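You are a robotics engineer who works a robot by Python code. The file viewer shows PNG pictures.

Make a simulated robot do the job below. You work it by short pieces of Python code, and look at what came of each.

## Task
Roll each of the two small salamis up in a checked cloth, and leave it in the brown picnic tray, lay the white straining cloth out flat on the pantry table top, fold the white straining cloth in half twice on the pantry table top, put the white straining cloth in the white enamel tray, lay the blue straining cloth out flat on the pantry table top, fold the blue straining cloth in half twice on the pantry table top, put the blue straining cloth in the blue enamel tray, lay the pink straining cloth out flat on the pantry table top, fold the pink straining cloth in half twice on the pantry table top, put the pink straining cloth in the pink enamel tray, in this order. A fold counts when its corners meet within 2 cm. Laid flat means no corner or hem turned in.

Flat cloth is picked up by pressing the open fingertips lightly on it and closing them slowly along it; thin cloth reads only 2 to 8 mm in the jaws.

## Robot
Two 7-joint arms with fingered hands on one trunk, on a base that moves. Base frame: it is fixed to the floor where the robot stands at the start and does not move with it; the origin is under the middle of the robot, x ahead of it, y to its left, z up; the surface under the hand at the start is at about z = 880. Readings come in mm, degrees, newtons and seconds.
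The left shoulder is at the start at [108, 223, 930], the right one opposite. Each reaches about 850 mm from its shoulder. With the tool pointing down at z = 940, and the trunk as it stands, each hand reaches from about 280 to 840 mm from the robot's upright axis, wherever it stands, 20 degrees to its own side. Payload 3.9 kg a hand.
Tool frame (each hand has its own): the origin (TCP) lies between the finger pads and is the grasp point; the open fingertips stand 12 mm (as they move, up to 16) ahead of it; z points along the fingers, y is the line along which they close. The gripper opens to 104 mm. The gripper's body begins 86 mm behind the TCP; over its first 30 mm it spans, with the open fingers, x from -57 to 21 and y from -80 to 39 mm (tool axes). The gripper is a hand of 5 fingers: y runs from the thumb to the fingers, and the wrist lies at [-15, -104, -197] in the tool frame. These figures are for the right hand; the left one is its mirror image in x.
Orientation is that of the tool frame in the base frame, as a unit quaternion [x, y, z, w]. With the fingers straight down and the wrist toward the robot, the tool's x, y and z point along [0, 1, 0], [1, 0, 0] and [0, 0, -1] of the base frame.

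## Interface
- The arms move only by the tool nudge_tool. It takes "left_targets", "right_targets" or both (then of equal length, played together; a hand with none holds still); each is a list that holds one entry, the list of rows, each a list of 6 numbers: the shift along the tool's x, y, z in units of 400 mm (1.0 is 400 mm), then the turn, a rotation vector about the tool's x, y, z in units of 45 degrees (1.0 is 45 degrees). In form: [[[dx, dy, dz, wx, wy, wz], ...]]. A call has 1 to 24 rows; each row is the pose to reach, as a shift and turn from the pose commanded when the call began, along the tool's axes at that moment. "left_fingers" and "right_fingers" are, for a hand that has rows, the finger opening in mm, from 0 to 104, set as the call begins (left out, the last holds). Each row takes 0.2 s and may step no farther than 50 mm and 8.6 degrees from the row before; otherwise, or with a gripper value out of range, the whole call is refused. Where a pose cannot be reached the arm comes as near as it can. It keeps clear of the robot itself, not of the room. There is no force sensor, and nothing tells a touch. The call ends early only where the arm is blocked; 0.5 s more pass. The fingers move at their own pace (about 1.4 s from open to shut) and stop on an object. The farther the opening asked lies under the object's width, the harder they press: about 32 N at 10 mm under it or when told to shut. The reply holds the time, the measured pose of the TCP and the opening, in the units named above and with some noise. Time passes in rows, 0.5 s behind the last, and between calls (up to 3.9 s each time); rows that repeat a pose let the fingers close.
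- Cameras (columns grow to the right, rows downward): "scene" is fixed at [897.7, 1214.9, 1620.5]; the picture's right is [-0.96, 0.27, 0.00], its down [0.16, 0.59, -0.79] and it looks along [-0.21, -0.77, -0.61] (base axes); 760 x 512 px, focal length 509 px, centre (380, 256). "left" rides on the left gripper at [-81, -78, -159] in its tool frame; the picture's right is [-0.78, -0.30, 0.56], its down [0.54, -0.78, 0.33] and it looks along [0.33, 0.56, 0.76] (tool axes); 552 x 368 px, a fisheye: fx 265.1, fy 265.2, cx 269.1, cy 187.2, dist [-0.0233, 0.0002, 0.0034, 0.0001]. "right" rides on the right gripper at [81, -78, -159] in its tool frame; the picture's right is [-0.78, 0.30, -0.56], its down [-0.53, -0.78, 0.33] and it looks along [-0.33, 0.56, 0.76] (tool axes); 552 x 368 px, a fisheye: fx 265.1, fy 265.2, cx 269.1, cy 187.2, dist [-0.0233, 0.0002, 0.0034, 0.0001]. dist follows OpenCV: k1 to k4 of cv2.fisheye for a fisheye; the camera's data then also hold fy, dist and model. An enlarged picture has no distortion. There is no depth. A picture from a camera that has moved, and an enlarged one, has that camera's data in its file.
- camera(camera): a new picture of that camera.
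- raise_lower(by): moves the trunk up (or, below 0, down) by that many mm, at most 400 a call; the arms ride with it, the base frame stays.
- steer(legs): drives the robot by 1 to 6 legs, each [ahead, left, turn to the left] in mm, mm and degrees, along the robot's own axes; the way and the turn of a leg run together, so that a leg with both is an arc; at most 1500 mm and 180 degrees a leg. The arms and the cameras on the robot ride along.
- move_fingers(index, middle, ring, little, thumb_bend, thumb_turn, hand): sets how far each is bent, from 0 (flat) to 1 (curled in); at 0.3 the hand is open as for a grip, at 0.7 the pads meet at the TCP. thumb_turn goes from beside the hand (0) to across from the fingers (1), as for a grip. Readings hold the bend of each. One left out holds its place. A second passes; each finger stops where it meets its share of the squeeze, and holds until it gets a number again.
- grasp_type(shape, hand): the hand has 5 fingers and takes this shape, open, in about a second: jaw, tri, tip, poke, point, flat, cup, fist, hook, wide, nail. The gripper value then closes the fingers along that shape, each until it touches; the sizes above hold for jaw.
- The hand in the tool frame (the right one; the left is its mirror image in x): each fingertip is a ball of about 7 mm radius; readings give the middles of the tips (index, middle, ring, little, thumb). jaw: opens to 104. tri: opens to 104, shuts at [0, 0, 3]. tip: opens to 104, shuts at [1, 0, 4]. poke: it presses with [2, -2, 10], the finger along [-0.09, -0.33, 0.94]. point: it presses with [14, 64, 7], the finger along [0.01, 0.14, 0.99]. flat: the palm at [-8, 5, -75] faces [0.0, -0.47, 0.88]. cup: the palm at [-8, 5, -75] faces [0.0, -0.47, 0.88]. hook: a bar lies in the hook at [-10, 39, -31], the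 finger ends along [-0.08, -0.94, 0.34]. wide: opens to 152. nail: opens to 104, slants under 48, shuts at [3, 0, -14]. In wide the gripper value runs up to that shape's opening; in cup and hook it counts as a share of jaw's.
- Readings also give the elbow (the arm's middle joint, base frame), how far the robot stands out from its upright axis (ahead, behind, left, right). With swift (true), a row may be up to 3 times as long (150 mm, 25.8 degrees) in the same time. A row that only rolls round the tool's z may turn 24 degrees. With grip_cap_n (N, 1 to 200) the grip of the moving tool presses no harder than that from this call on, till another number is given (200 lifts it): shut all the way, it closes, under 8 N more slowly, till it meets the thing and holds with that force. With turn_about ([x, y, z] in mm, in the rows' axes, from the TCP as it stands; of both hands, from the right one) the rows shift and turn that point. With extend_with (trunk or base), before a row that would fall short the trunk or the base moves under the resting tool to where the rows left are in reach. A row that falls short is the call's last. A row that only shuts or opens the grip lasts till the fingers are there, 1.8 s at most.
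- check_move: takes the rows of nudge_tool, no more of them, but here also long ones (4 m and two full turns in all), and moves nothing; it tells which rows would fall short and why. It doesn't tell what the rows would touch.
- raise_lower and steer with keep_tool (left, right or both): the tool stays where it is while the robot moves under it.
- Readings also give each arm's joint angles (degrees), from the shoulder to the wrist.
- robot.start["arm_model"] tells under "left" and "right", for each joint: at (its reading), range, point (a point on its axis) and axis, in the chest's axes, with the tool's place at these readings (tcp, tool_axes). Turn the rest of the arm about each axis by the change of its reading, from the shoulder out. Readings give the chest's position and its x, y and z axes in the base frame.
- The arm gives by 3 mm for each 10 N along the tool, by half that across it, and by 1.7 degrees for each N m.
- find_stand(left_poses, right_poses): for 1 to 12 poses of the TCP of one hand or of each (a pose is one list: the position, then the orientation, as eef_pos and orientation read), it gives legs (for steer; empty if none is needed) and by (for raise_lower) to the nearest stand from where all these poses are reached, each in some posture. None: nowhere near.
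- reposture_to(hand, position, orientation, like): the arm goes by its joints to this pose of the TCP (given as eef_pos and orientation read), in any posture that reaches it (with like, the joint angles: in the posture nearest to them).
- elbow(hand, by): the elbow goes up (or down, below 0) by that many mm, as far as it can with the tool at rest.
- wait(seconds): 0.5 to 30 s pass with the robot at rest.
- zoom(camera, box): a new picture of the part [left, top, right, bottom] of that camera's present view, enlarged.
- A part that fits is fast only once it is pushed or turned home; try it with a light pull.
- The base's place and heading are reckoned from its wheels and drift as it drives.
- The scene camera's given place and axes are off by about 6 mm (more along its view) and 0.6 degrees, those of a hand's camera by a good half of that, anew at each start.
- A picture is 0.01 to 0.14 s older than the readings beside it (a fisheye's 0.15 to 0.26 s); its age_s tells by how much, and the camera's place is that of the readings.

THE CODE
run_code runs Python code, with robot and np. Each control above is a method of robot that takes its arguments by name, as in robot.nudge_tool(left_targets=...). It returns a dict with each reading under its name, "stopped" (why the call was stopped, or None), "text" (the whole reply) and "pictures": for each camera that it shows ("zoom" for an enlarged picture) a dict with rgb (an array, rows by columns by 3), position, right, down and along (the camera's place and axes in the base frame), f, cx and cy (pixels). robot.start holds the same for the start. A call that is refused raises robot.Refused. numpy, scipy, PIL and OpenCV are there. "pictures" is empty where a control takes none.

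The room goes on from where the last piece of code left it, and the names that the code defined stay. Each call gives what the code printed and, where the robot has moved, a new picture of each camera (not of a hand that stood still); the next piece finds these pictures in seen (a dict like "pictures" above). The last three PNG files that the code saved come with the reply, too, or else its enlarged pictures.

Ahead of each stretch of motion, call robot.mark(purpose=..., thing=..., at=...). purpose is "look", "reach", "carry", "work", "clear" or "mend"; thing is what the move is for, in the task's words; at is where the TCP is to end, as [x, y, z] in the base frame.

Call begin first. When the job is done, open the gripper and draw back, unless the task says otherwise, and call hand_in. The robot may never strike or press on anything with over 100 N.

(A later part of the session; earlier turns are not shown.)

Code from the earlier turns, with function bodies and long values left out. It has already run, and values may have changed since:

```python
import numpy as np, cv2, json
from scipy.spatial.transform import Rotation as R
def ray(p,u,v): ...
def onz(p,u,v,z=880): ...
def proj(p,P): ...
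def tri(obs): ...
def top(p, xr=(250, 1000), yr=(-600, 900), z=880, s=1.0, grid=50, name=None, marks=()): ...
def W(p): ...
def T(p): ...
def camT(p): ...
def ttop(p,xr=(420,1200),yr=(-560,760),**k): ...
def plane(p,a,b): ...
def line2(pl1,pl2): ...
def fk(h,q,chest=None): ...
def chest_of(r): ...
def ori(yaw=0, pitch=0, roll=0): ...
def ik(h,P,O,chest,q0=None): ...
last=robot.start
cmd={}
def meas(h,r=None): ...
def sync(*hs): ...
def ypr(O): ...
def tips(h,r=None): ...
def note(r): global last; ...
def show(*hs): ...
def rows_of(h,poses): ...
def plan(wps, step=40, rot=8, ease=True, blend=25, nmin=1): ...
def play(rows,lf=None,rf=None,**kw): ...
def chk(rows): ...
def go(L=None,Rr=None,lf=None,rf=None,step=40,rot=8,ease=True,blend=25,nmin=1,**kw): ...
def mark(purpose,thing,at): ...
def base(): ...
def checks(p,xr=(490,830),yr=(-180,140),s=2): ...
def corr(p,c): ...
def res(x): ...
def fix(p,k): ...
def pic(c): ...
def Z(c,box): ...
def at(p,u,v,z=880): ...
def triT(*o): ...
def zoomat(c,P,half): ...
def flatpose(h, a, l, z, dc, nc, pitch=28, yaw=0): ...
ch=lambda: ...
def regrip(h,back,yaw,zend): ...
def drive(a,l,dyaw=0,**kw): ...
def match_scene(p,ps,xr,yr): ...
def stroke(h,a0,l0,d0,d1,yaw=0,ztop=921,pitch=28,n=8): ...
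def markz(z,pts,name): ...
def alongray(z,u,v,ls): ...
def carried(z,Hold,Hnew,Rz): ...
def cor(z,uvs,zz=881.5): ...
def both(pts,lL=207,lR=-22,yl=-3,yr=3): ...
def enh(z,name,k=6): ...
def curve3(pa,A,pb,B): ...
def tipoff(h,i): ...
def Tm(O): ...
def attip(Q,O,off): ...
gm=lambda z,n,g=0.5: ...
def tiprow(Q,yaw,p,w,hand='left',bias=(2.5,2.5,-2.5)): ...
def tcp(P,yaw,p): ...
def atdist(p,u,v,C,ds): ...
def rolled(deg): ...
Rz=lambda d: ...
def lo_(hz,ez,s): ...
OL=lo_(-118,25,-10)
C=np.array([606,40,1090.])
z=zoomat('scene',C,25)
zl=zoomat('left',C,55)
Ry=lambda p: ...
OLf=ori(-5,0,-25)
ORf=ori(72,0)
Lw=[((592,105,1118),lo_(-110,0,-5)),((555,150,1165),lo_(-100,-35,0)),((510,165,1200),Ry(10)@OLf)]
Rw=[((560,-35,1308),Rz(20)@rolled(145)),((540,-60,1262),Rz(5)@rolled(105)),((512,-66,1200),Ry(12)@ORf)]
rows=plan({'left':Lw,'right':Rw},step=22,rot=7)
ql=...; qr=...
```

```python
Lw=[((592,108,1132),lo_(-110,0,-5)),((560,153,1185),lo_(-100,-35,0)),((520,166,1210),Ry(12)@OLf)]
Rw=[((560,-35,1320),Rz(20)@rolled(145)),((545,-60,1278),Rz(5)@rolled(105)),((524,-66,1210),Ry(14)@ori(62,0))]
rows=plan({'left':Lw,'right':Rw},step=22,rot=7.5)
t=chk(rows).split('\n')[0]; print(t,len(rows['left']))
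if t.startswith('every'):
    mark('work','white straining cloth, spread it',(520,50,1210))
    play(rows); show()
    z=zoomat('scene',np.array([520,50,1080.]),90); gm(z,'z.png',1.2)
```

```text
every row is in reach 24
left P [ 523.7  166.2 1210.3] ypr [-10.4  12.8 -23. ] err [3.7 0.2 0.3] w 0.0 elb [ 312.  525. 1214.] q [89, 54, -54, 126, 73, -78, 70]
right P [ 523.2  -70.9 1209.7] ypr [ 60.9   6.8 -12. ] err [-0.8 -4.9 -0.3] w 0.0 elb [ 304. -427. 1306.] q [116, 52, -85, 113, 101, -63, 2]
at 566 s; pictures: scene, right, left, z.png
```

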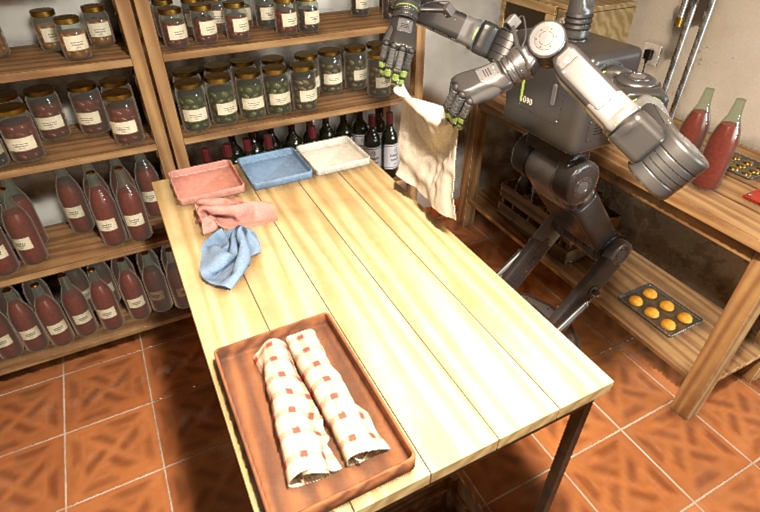

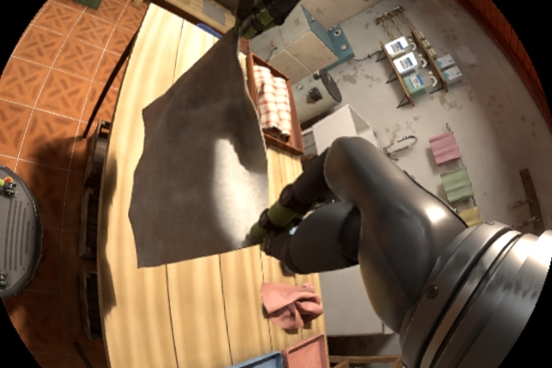

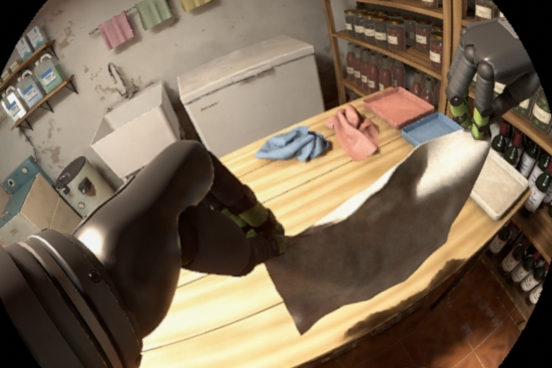

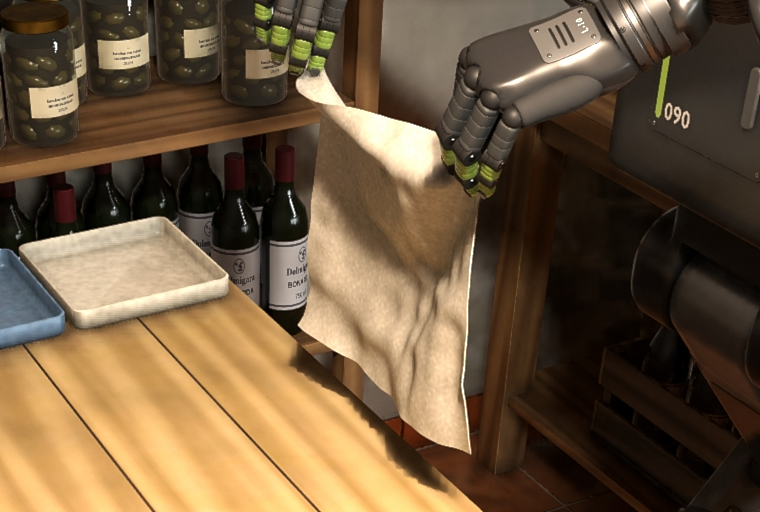

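```python
Cr=np.array([523,-60,1195.])
z1=zoomat('scene',Cr,25); gm(z1,'z.png',1.0)
zl=zoomat('left',Cr,40); gm(zl,'zl.png',0.8)
zr=zoomat('right',Cr,70); gm(zr,'zr.png',0.7)
print(triT((z,470,452),(fix(seen['right'],'right'),142,110)),triT((z,300,328),(fix(seen['right'],'right'),139,267)))
print(tips('right').round(1))
```

```text
(array([507.3, 187. , 959.4]), [0.3, 0.3]) (array([523.4, -80.3, 949.8]), [0.7, 0.7])
[[ 518.3  -69.  1205.5]
 [ 536.1  -70.2 1208.8]
 [ 547.3  -80.8 1214.9]
 [ 557.2  -88.9 1230.6]
 [ 526.3  -76.6 1208.9]]
at 566 s; pictures: z.png, zl.png, zr.png
```

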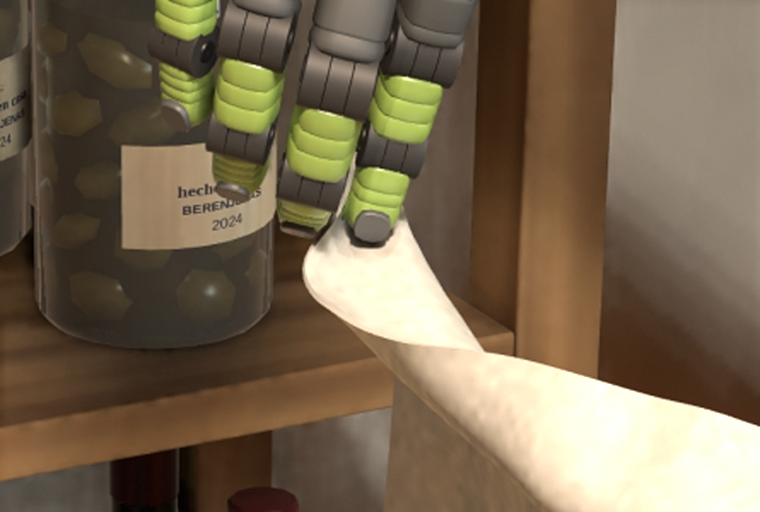

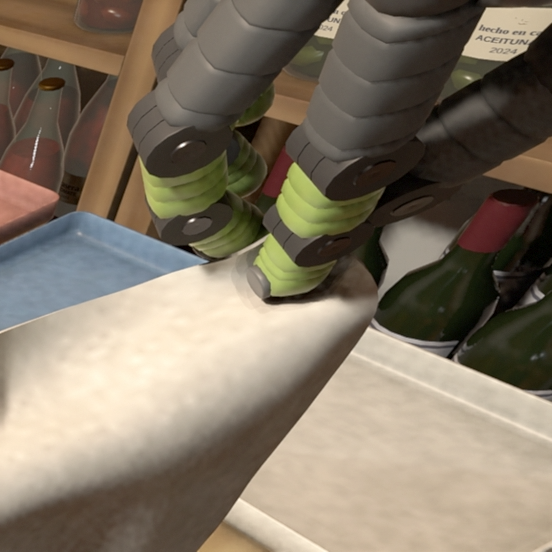

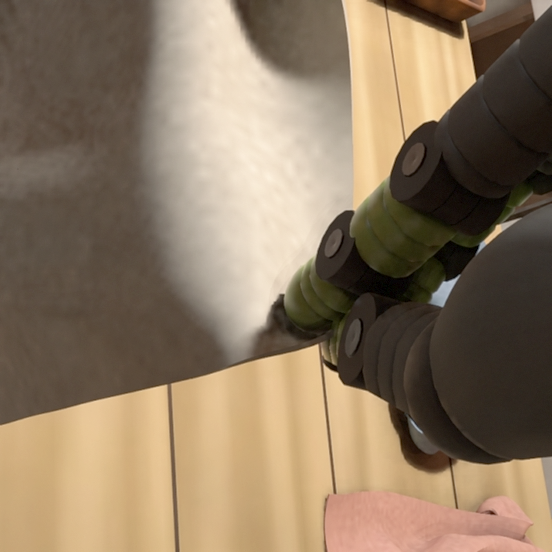

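```python
pts=[(508,1175,12,-25,62),(514,1128,9,-24,61),(608,1022,0,-20,57),(702,937,-9,-16,52),(750,903,-14,-12,48)]
Lw=[((a-3,167,zz),Ry(p)@ori(-5,0,r)) for a,zz,p,r,y in pts]
Rw=[((a+2,-67,zz),Ry(p*0.6+2)@ori(y,0)) for a,zz,p,r,y in pts]
rows=plan({'left':Lw,'right':Rw},step=20,rot=6)
t=chk(rows).split('\n')[0]; print(t,len(rows['left']))
if t.startswith('every'):
    mark('work','white straining cloth, lay it flat',(750,50,903))
    play(rows); show()
    z=zoomat('scene',np.array([630,50,890.]),75); gm(z,'z.png',1.6)
```

```text
every row is in reach 22
left P [751.  169.9 902.5] ypr [ -2.  -14.3 -12.4] err [ 4.   2.9 -0.5] w 0.0 elb [ 417.  343. 1131.] q [75, 17, -71, 44, 72, -63, 25]
right P [749.7 -71.9 903. ] ypr [47.6 -4.4  5. ] err [-2.3 -4.9  0. ] w 0.0 elb [ 424. -245. 1151.] q [81, 15, -89, 35, 108, -55, -34]
at 572 s; pictures: scene, right, left, z.png
```

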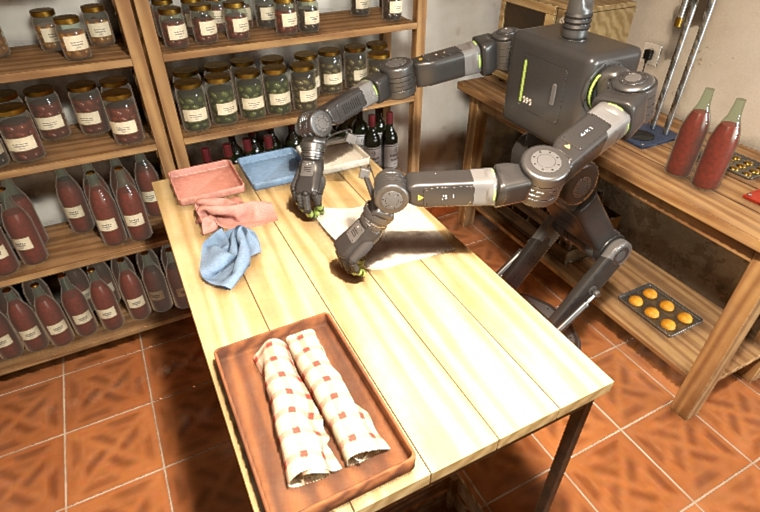

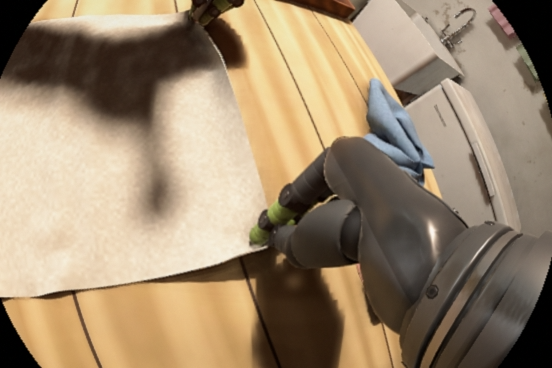

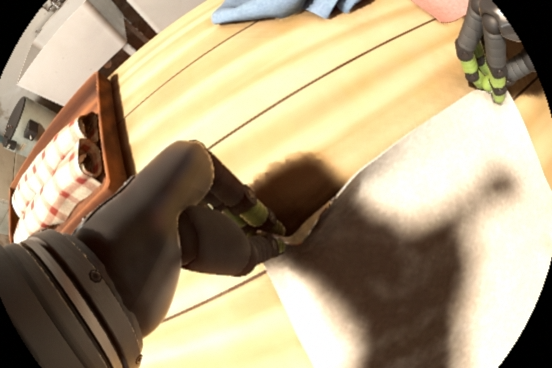

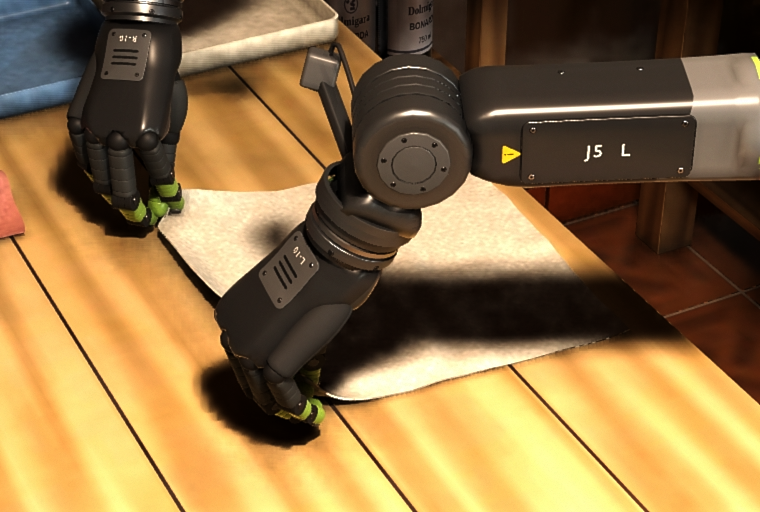

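```python
print(cor(z,[(630,331),(572,277),(495,187)]))
zl=zoomat('left',np.array([745,165,895.]),60); gm(zl,'zl.png',0.8)
zr=zoomat('right',np.array([750,160,895.]),35); gm(zr,'zr.png',0.7)
zl2=zoomat('left',np.array([745,-68,895.]),35); gm(zl2,'zl2.png',1.2)
print(tips('left').round(1)); print(tips('right').round(1))
```

```text
[[508.8 203.6]
 [509.8 127.8]
 [497.7  -7.2]]
[[750.9 165.4 899.4]
 [750.5 177.8 896.6]
 [751.8 197.2 895.6]
 [757.2 212.8 904.9]
 [742.6 171.1 900.3]]
[[742.1 -70.6 903. ]
 [764.1 -72.4 896.4]
 [770.7 -89.4 901.7]
 [781.9 -99.4 911. ]
 [756.7 -71.1 903.7]]
at 572 s; pictures: zl.png, zr.png, zl2.png
```

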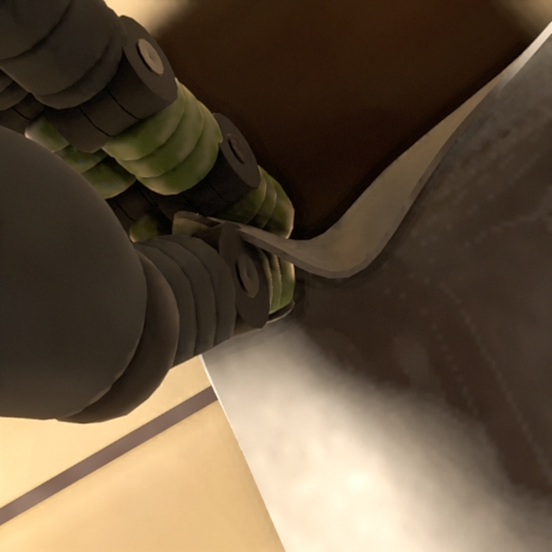

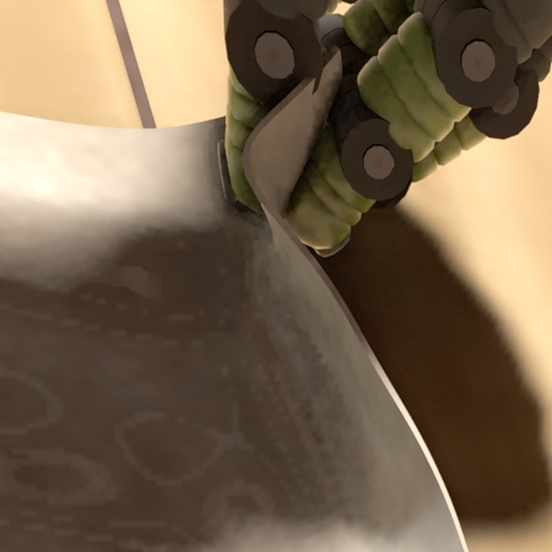

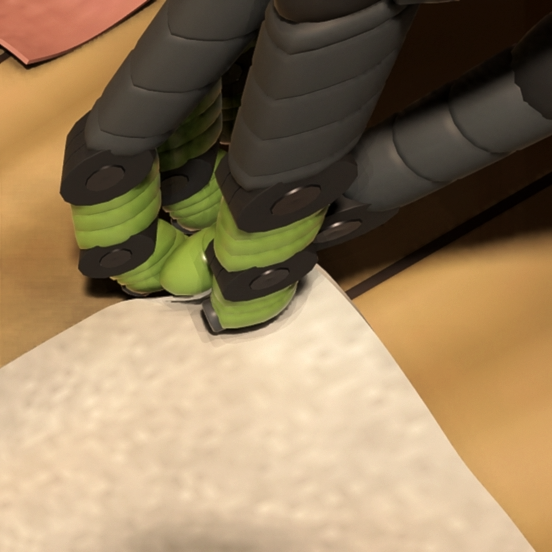

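```python
PL,OL=cmd['left']; PR,OR=cmd['right']
mark('clear','white straining cloth',(790,50,945))
go(L=[(PL+[2,0,-1],OL)],Rr=[(PR+[2,0,-2],OR)],lf=24,rf=22,nmin=2)
Lw=[(PL+[20,6,-3],Ry(-10)@ori(-5,0,-8)),(PL+[42,12,-3],Ry(-4)@ori(-5,0,-5)),(PL+[50,14,40],ori(-5,4,0))]
Rw=[(PR+[8,-14,2],Ry(-3)@ori(46,0)),(PR+[14,-26,14],ori(42,0)),(PR+[10,-30,45],ori(32,4))]
rows=plan({'left':Lw,'right':Rw},step=16,rot=6,blend=8)
t=chk(rows).split('\n')[0]; print(t,len(rows['left']))
if t.startswith('every'):
    play(rows); show()
    zl=zoomat('left',np.array([750,170,885.]),60); gm(zl,'zl.png',0.8)
    zr=zoomat('right',np.array([750,-70,885.]),60); gm(zr,'zr.png',0.8)
    z=zoomat('scene',np.array([630,50,890.]),75); gm(z,'z.png',1.0)
```

```text
every row is in reach 7
left P [799.9 184.1 943. ] ypr [-4.9  3.7  0.7] err [2.9 3.1 0. ] w 22.7 elb [ 418.  351. 1146.] q [79, 19, -79, 52, 54, -54, 35]
right P [ 760.5 -103.4  946.7] ypr [31.7  3.9  0. ] err [-1.5 -6.4 -1.3] w 18.6 elb [ 403. -321. 1195.] q [89, 28, -100, 61, 93, -38, 1]
at 575 s; pictures: scene, right, left, zl.png, zr.png, z.png
```

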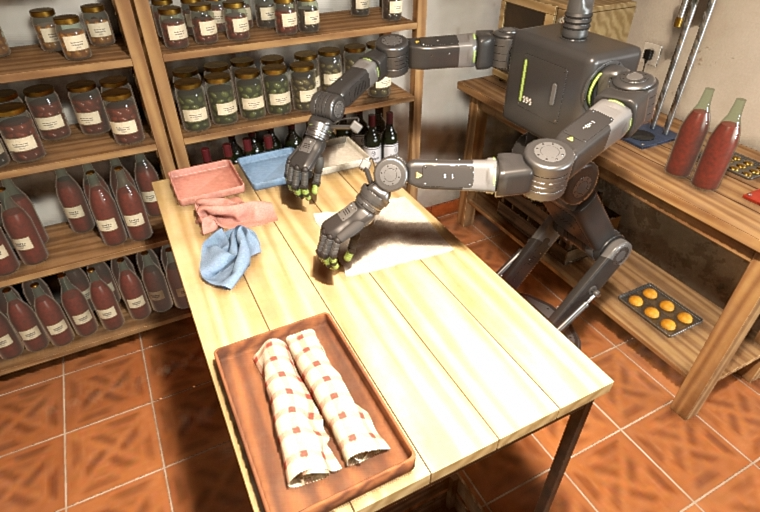

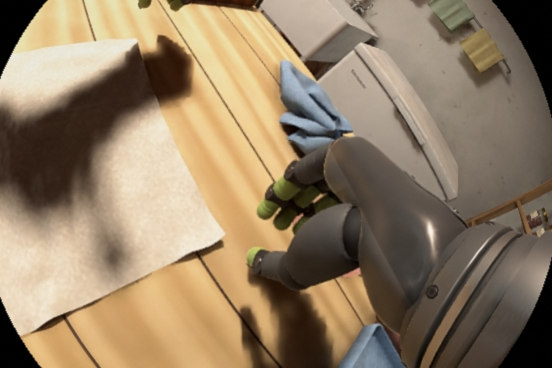

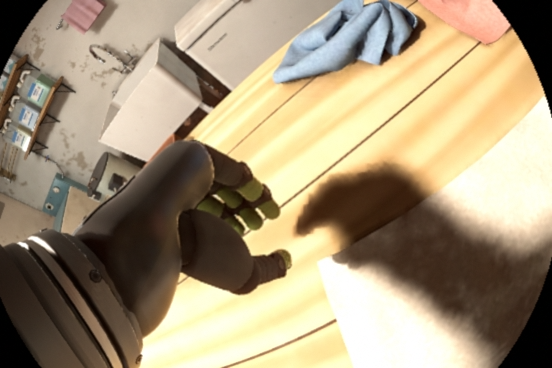

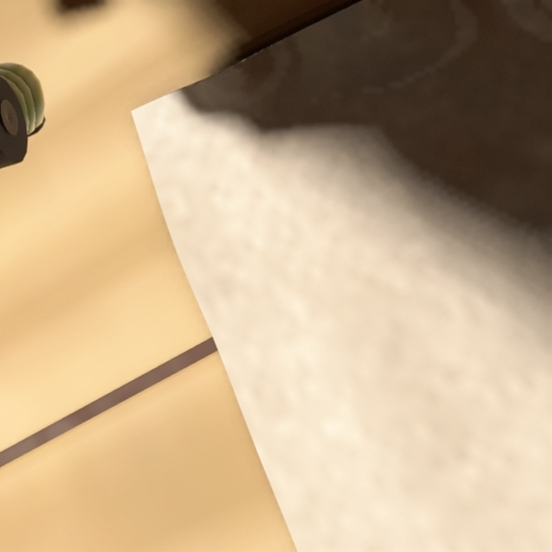

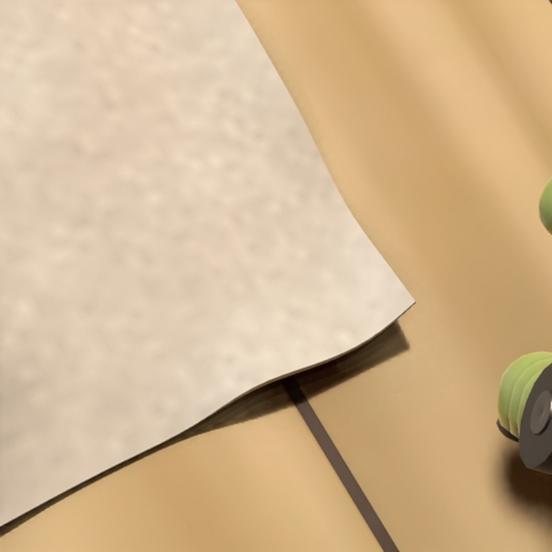

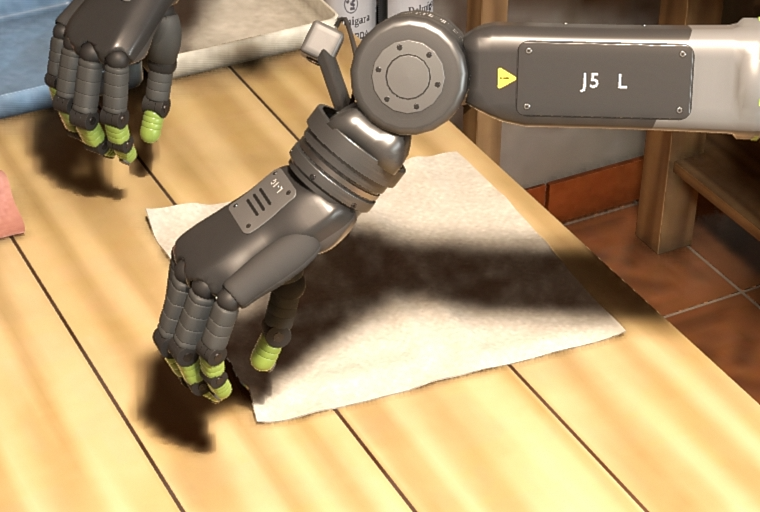

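```python
print(cor(z,[(625,331),(459,152),(147,208),(257,422)]))
print('FR',triT((z,147,208),(zr,415,303)),'FL',triT((z,257,422),(zl,131,110)))
print('edge',cor(z,[(462,128),(500,167),(580,240),(665,318),(755,400)],880))
zb=zoomat('scene',np.array([480,620,850.]),50); gm(zb,'z.png',0.7)
```

```text
[[ 512.   202. ]
 [ 496.9  -67.8]
 [ 757.  -103.6]
 [ 786.3  176.9]]
FR (array([762.2, -90.9, 890.9]), [1.2, 1.2]) FL (array([786.3, 179.4, 883.2]), [0.9, 0.9])
edge [[ 474.2 -103.3]
 [ 477.4  -34.1]
 [ 476.7   86.5]
 [ 476.4  200.2]
 [ 475.7  305.8]]
at 575 s; pictures: z.png
```

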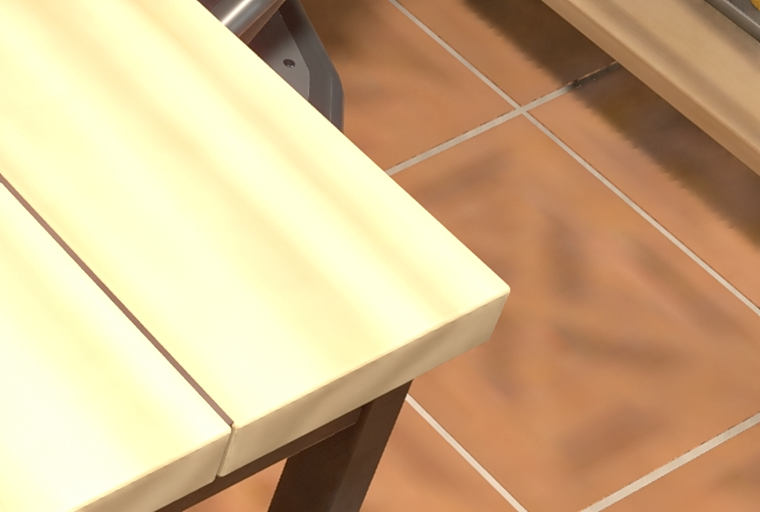

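```python
BL=np.array([3.,3,0]); BR=np.array([-1.5,-5.5,-0.5])
def two(L,Rr,lf=None,rf=None,step=30,rot=7,blend=15,nmin=1,**kw):
    w={}
    if L: w['left']=[(np.array(p,float)-BL,o) for p,o in L]
    if Rr: w['right']=[(np.array(p,float)-BR,o) for p,o in Rr]
    rows=plan(w,step,rot,True,blend,nmin)
    t=chk(rows)
    if not t.startswith('every'): print(t[:700]); raise RuntimeError('not in reach')
    return play(rows,lf,rf,**kw)
mark('reach','white straining cloth, near hem',(575,60,892))
two([((620,176,940),ori(-4,0)),((581,173,915),ori(-4,0)),((581,173,899),ori(-4,0))],
    [((605,-60,940),ori(0,0)),((568,-51,915),ori(-4,0)),((568,-51,899),ori(-4,0))],lf=30,rf=30,step=32)
show(); print(tips('left').round(1)); print(tips('right').round(1))
```

```text
left P [581.  172.7 899.4] ypr [-4.1 -0.1  0.2] err [3.  2.7 0.4] w 28.1 elb [ 350.  467. 1119.] q [70, 42, -85, 110, 38, -73, 70]
right P [569.1 -49.2 899.7] ypr [-4.3 -0.   0. ] err [-0.4 -3.7  0.2] w 25.1 elb [ 397. -334. 1207.] q [92, 31, -112, 111, 43, -71, 99]
[[602.8 165.7 895.5]
 [603.5 182.4 894.7]
 [606.4 198.1 899.6]
 [608.2 212.7 911. ]
 [557.6 174.3 896.6]]
[[591.7 -44.4 895.4]
 [590.1 -61.6 896. ]
 [589.6 -77.6 899.7]
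 [591.3 -92.2 911.9]
 [546.4 -47.7 895.8]]
at 578 s; pictures: scene, right, left
```

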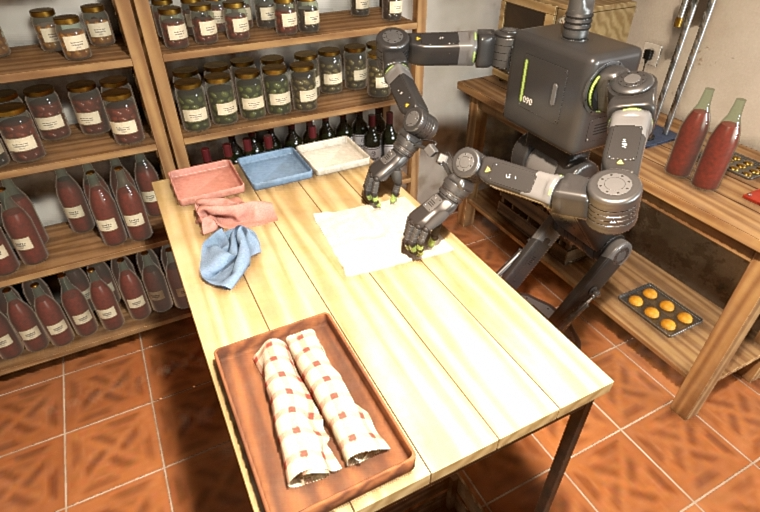

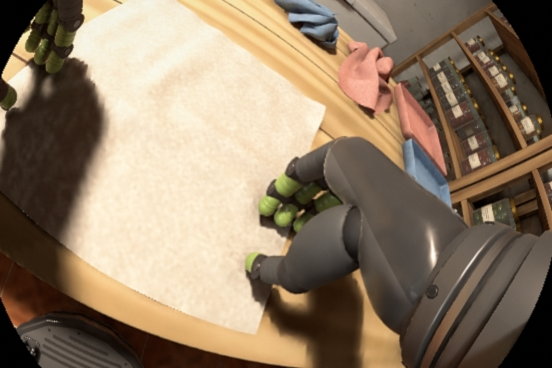

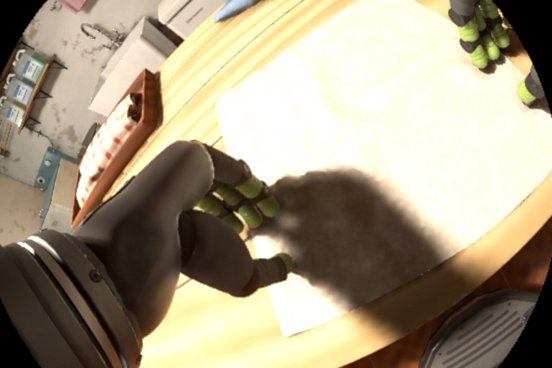

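```python
BR=np.array([-0.5,-4,0.2]); BL=np.array([3,2.7,0.4])
mark('work','white straining cloth, draw the near hem over the table edge',(516,56,891))
two([((581,173,891),ori(-4,0))],[((568,-50,891),ori(-4,0))],step=8)
two([((515,168,891),ori(0,0))],[((515,-55,891),ori(0,0))],step=14)
show(); print(tips('left').round(1)); print(tips('right').round(1))
z=zoomat('scene',np.array([580,50,880.]),75); gm(z,'z.png',1.6)
```

```text
left P [515.2 168.2 893.1] ypr [-0.1  0.   0.5] err [3.2 2.9 2.5] w 30.3 elb [ 336.  476. 1105.] q [66, 43, -86, 123, 31, -83, 82]
right P [514.4 -55.  893.1] ypr [-0.6  0.2  0.1] err [-1.1 -4.   2.3] w 25.9 elb [ 389. -352. 1198.] q [90, 35, -114, 122, 37, -74, 103]
[[537.5 162.6 889.2]
 [537.  179.4 888.5]
 [538.7 195.2 893.4]
 [539.5 209.9 904.9]
 [491.7 168.2 890.3]]
[[533.3 -48.8 890.5]
 [533.5 -66.2 889.8]
 [530.1 -82.7 892.7]
 [531.  -97.3 905.4]
 [498.1 -54.6 891.3]]
at 582 s; pictures: scene, right, left, z.png
```

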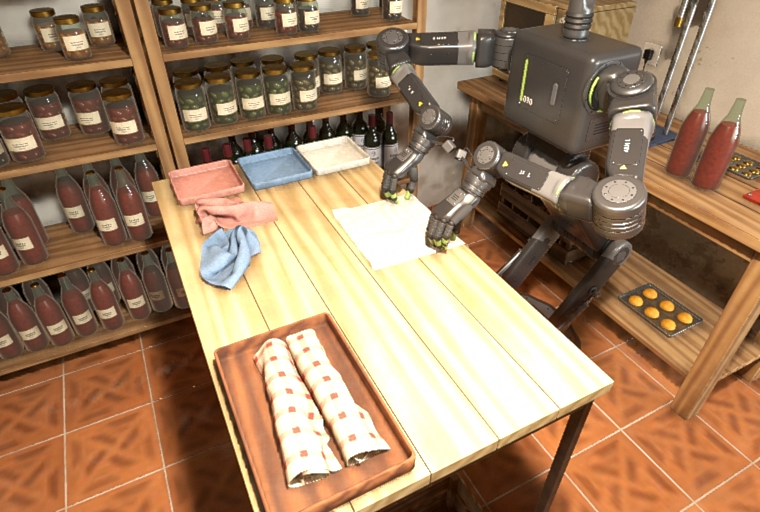

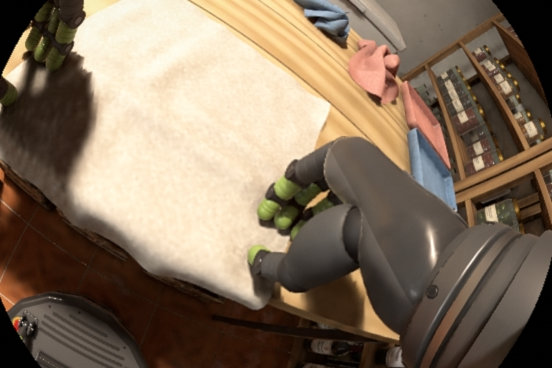

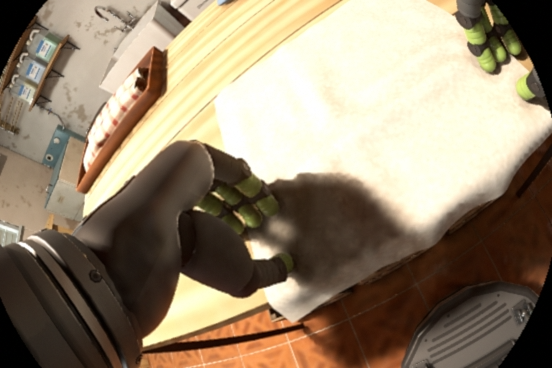

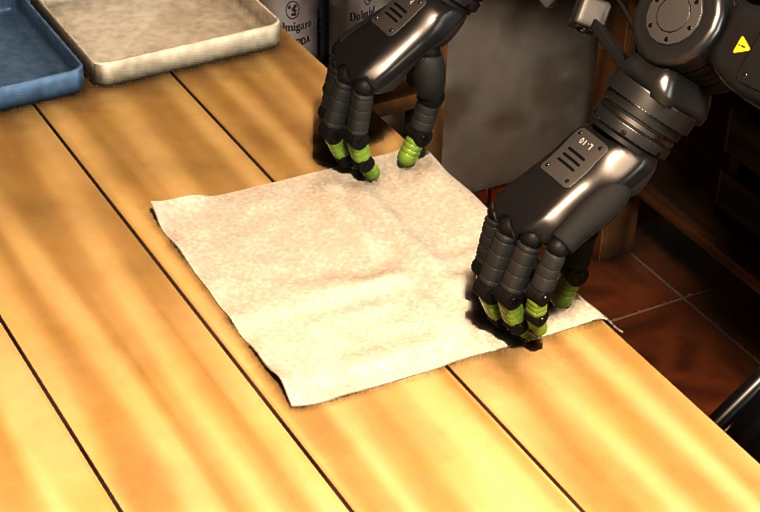

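```python
print('far',cor(z,[(291,405),(151,203)]))
z1=zoomat('scene',np.array([470,190,875.]),22); gm(z1,'z.png',1.3)
zl=zoomat('left',np.array([465,180,872.]),60); gm(zl,'zl.png',1.3)
zr=zoomat('right',np.array([465,-68,872.]),60); gm(zr,'zr.png',1.0)
```

```text
far [[720.8 182.9]
 [707.1 -96.1]]
at 582 s; pictures: z.png, zl.png, zr.png
```

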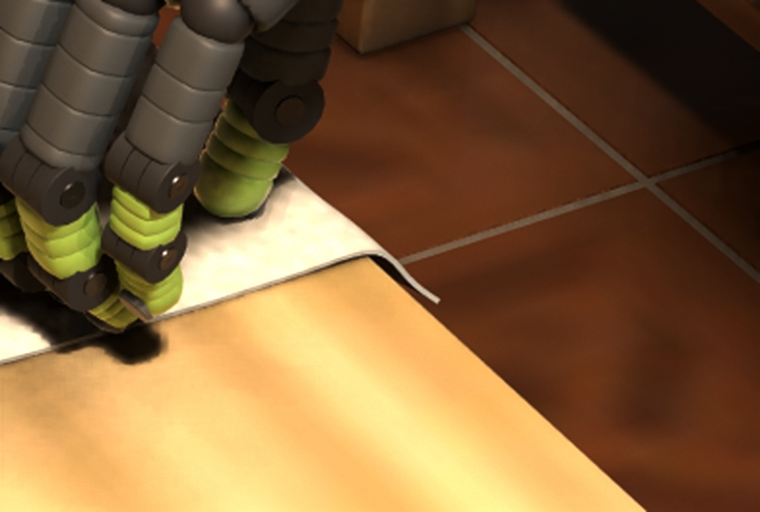

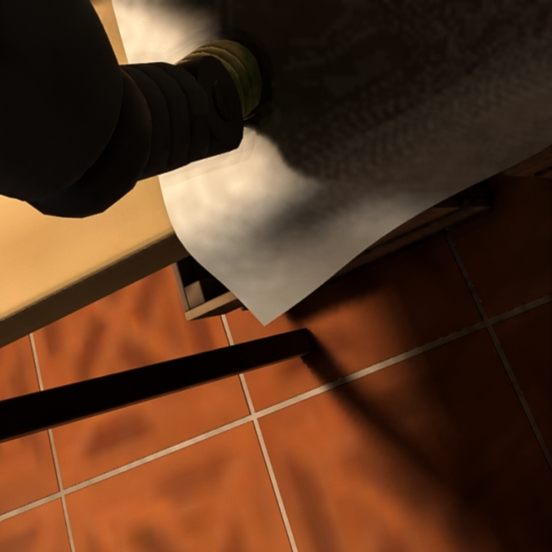

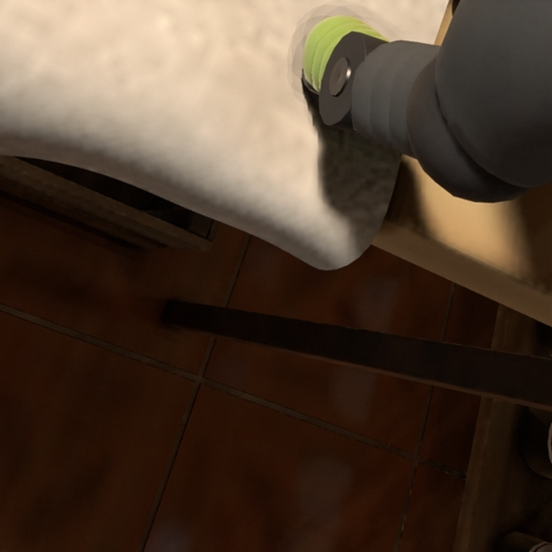

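```python
print('NL',triT((z1,438,300),(zl,265,325)))
mark('reach','white straining cloth, near corners',(425,56,880))
two([((512,169,915),ori(0,4)),((462,174,930),ori(0,40)),((424,178,895),ori(0,68)),((422,178,878),ori(0,72))],
    [((512,-56,915),ori(0,4)),((462,-61,930),ori(0,40)),((424,-64,895),ori(0,68)),((422,-64,878),ori(0,72))],lf=40,rf=40,step=25,rot=7.5)
show(); print(tips('left').round(1)); print(tips('right').round(1))
z1=zoomat('scene',np.array([460,190,875.]),22); gm(z1,'z.png',1.3)
zl=zoomat('left',np.array([462,180,872.]),60); gm(zl,'zl.png',1.0)
zr2=zoomat('right',np.array([462,-68,872.]),60); gm(zr2,'zr.png',0.8)
```

```text
NL (array([451.7, 191.8, 859. ]), [2.2, 2.2])
left P [422.9 177.3 878. ] ypr [ 0.2 71.9  0.2] err [3.9 2.  0.4] w 40.7 elb [218. 464. 975.] q [27, 41, -104, 111, -88, -101, 110]
right P [420.7 -64.2 876.4] ypr [-0.3 71.9  0.1] err [-1.8 -4.2 -1.4] w 39.7 elb [ 283. -336.  981.] q [40, 31, -121, 110, -79, -114, 108]
[[435.1 170.8 902.2]
 [434.9 187.8 902.6]
 [431.  204.9 904.7]
 [419.9 219.7 909.3]
 [416.4 176.8 849.4]]
[[ 433.4  -58.1  900.3]
 [ 431.8  -75.7  900.8]
 [ 428.8  -91.3  903.4]
 [ 417.5 -107.2  908.4]
 [ 414.8  -64.2  849.2]]
at 585 s; pictures: scene, right, left, z.png, zl.png, zr.png
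```

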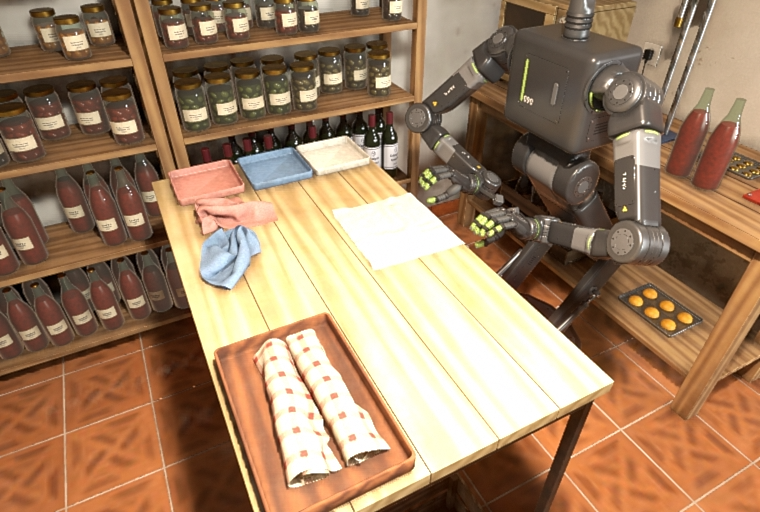

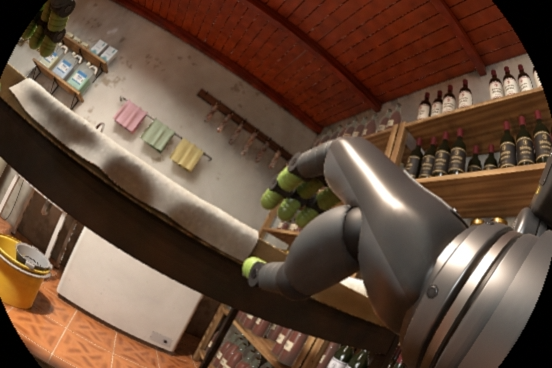

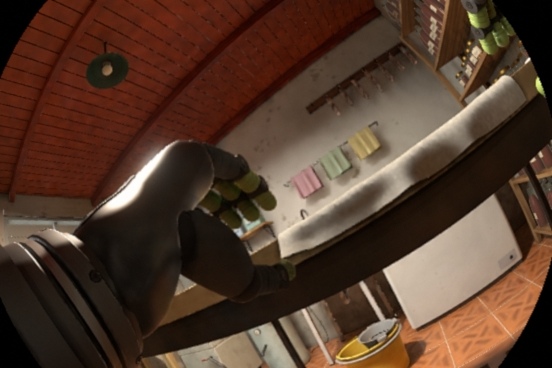

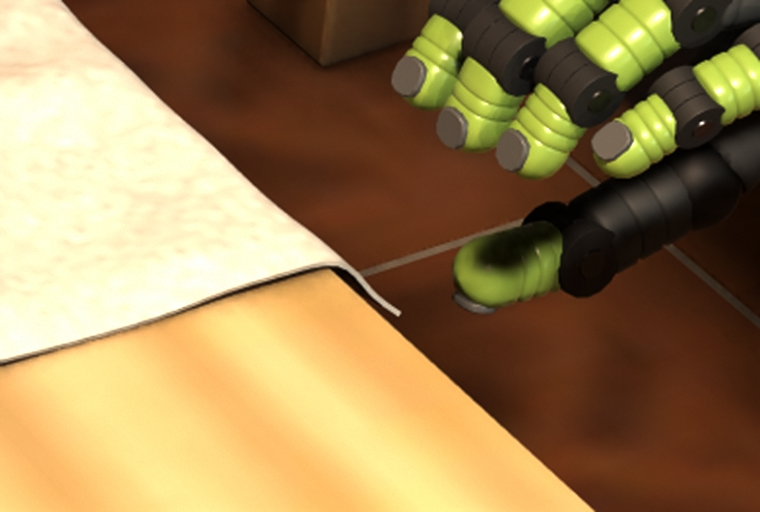

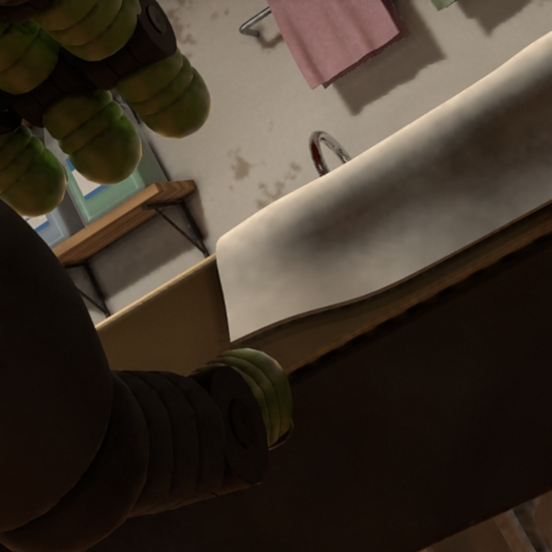

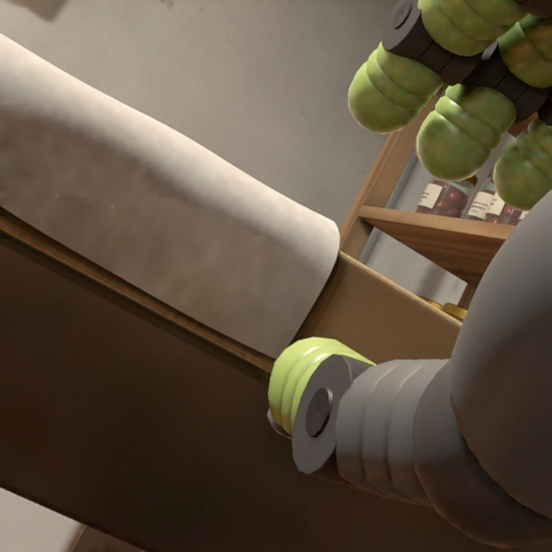

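```python
print('NL',triT((z1,400,314),(zl,231,343)))
zl2=zoomat('left',np.array([462,-68,866.]),30); gm(zl2,'zl.png',0.8)
zr3=zoomat('right',np.array([462,180,866.]),25); gm(zr3,'zr.png',0.8)
```

```text
NL (array([454.9, 192.8, 859.7]), [0.1, 0.1])
at 585 s; pictures: zl.png, zr.png
```

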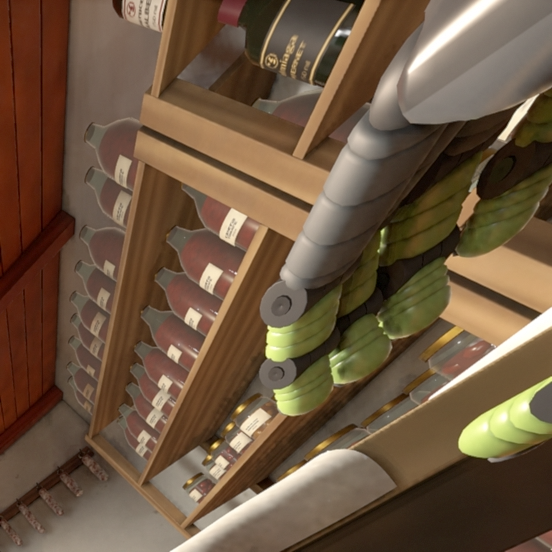

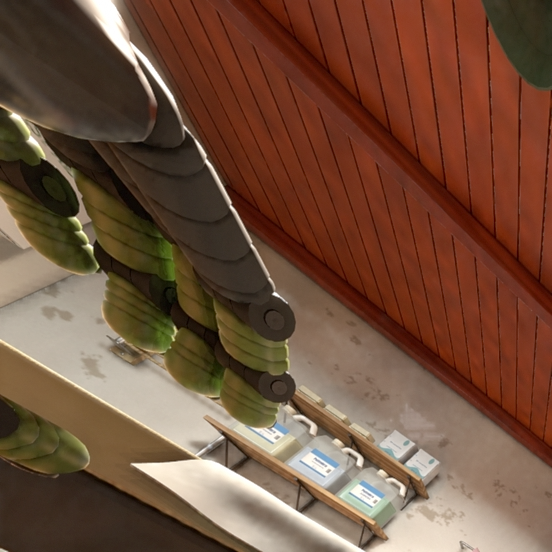

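```python
print('NR',triT((zl2,398,487),(zr2,279,361)))
print(curve3(zr2,[(300,328),(320,293),(335,260),(338,230)],zl2,[(398,487),(388,472),(375,460),(355,451),(330,449)]).round(1))
print('NL',triT((zr3,131,465),(zl,231,343)))
print(curve3(zl,[(225,310),(220,275),(217,250)],zr3,[(131,465),(165,462),(200,459),(222,463)]).round(1))
```

```text
NR (array([468.9, -80.3, 852.5]), [0.2, 0.2])
[[ 4.651e+02 -7.940e+01  8.605e+02  0.000e+00]
 [ 4.649e+02 -7.970e+01  8.687e+02  0.000e+00]
 [ 4.677e+02 -8.050e+01  8.764e+02  1.000e-01]
 [ 4.717e+02 -7.960e+01  8.828e+02  0.000e+00]]
NL (array([461.2, 195.8, 860.1]), [0.2, 0.2])
[[4.661e+02 1.958e+02 8.667e+02 0.000e+00]
 [4.707e+02 1.951e+02 8.738e+02 1.000e-01]
 [4.752e+02 1.950e+02 8.793e+02 0.000e+00]]
at 585 s; pictures: none, as the robot has not moved
```

```python
zl4=zoomat('left',np.array([462,30,866.]),85); gm(zl4,'zl.png',0.6)
zr4=zoomat('right',np.array([462,0,866.]),100); gm(zr4,'zr.png',0.6)
```

```text
at 585 s; pictures: zl.png, zr.png
```

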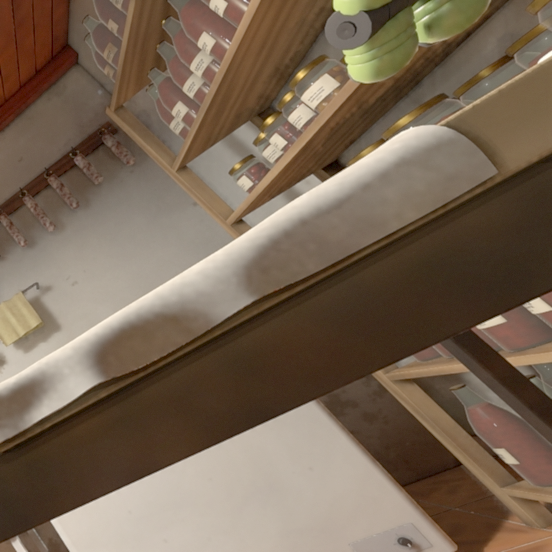

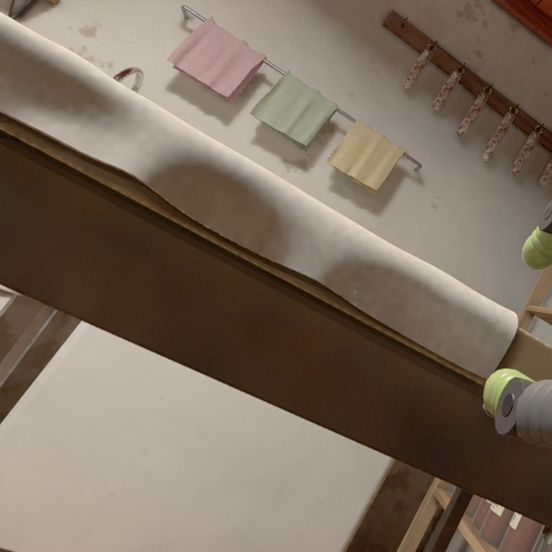

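```python
BR=np.array([-1.8,-4.2,-1.4]); BL=np.array([3.9,2,0.4])
print('underside',[ (zz,cor(zb,[(490,338)],zz)) for zz in (844,848,852)], cor(zb,[(510,292)],880))
O=ori(0,68); off=np.array([6,46/2+7.5,4]); d=O@off; print(d)
tp=lambda a,zz:(np.array([a,-52,zz])-d,O)
mark('mend','white straining cloth, near right corner',tp(502,888)[0])
two(None,[tp(460,903),tp(490,899),tp(490,888.5)],rf=46,step=18,blend=6)
show('right'); print(tips('right').round(1))
```

```text
underside [(844, array([[467.2, 662.9]])), (848, array([[470.6, 664.7]])), (852, array([[474. , 666.5]]))] [[476.  667.6]]
[15.13423652  6.         26.78068119]
right P [476.5 -57.7 862.8] ypr [-0.3 68.1  0.3] err [-0.2 -3.9 -0.3] w 46.0 elb [ 264. -344.  973.] q [35, 33, -106, 106, -76, -100, 111]
[[ 492.2  -52.2  889.3]
 [ 490.5  -68.8  889.2]
 [ 487.7  -85.3  892. ]
 [ 477.7 -101.1  898.2]
 [ 468.1  -57.6  833.5]]
at 586 s; pictures: scene, right
```

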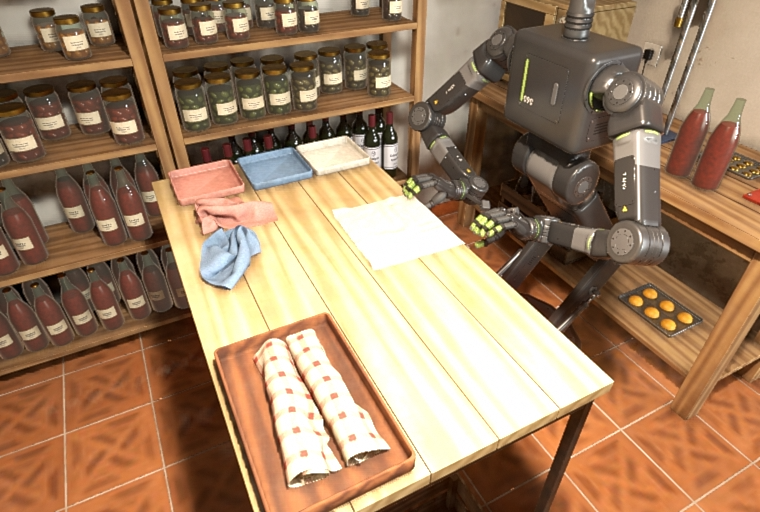

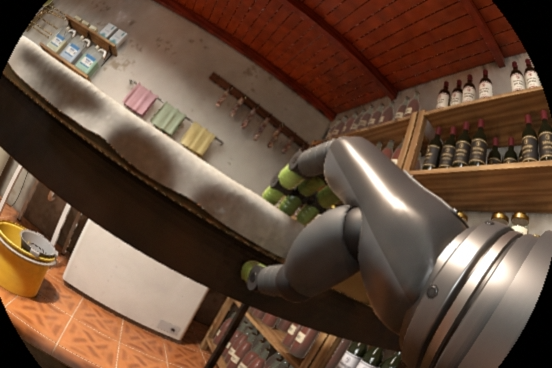

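```python
two(None,[tp(490,887.7),tp(502,887.7)],step=7,blend=0)
show('right'); print(tips('right').round(1))
zl2=zoomat('left',np.array([462,-68,866.]),30); gm(zl2,'zl.png',0.8)
zr2=zoomat('right',np.array([462,-68,866.]),60); gm(zr2,'zr.png',0.7)
z=zoomat('scene',np.array([580,50,880.]),75); gm(z,'z.png',1.6)
```

```text
right P [486.5 -58.3 862. ] ypr [-0.3 68.3  0.3] err [-2.2 -4.5 -0.3] w 46.1 elb [ 266. -342.  970.] q [36, 33, -105, 104, -75, -98, 112]
[[ 502.1  -52.7  888.5]
 [ 500.4  -69.3  888.4]
 [ 497.6  -85.8  891.3]
 [ 487.6 -101.6  897.4]
 [ 478.2  -58.1  832.7]]
at 588 s; pictures: scene, right, zl.png, zr.png, z.png
```

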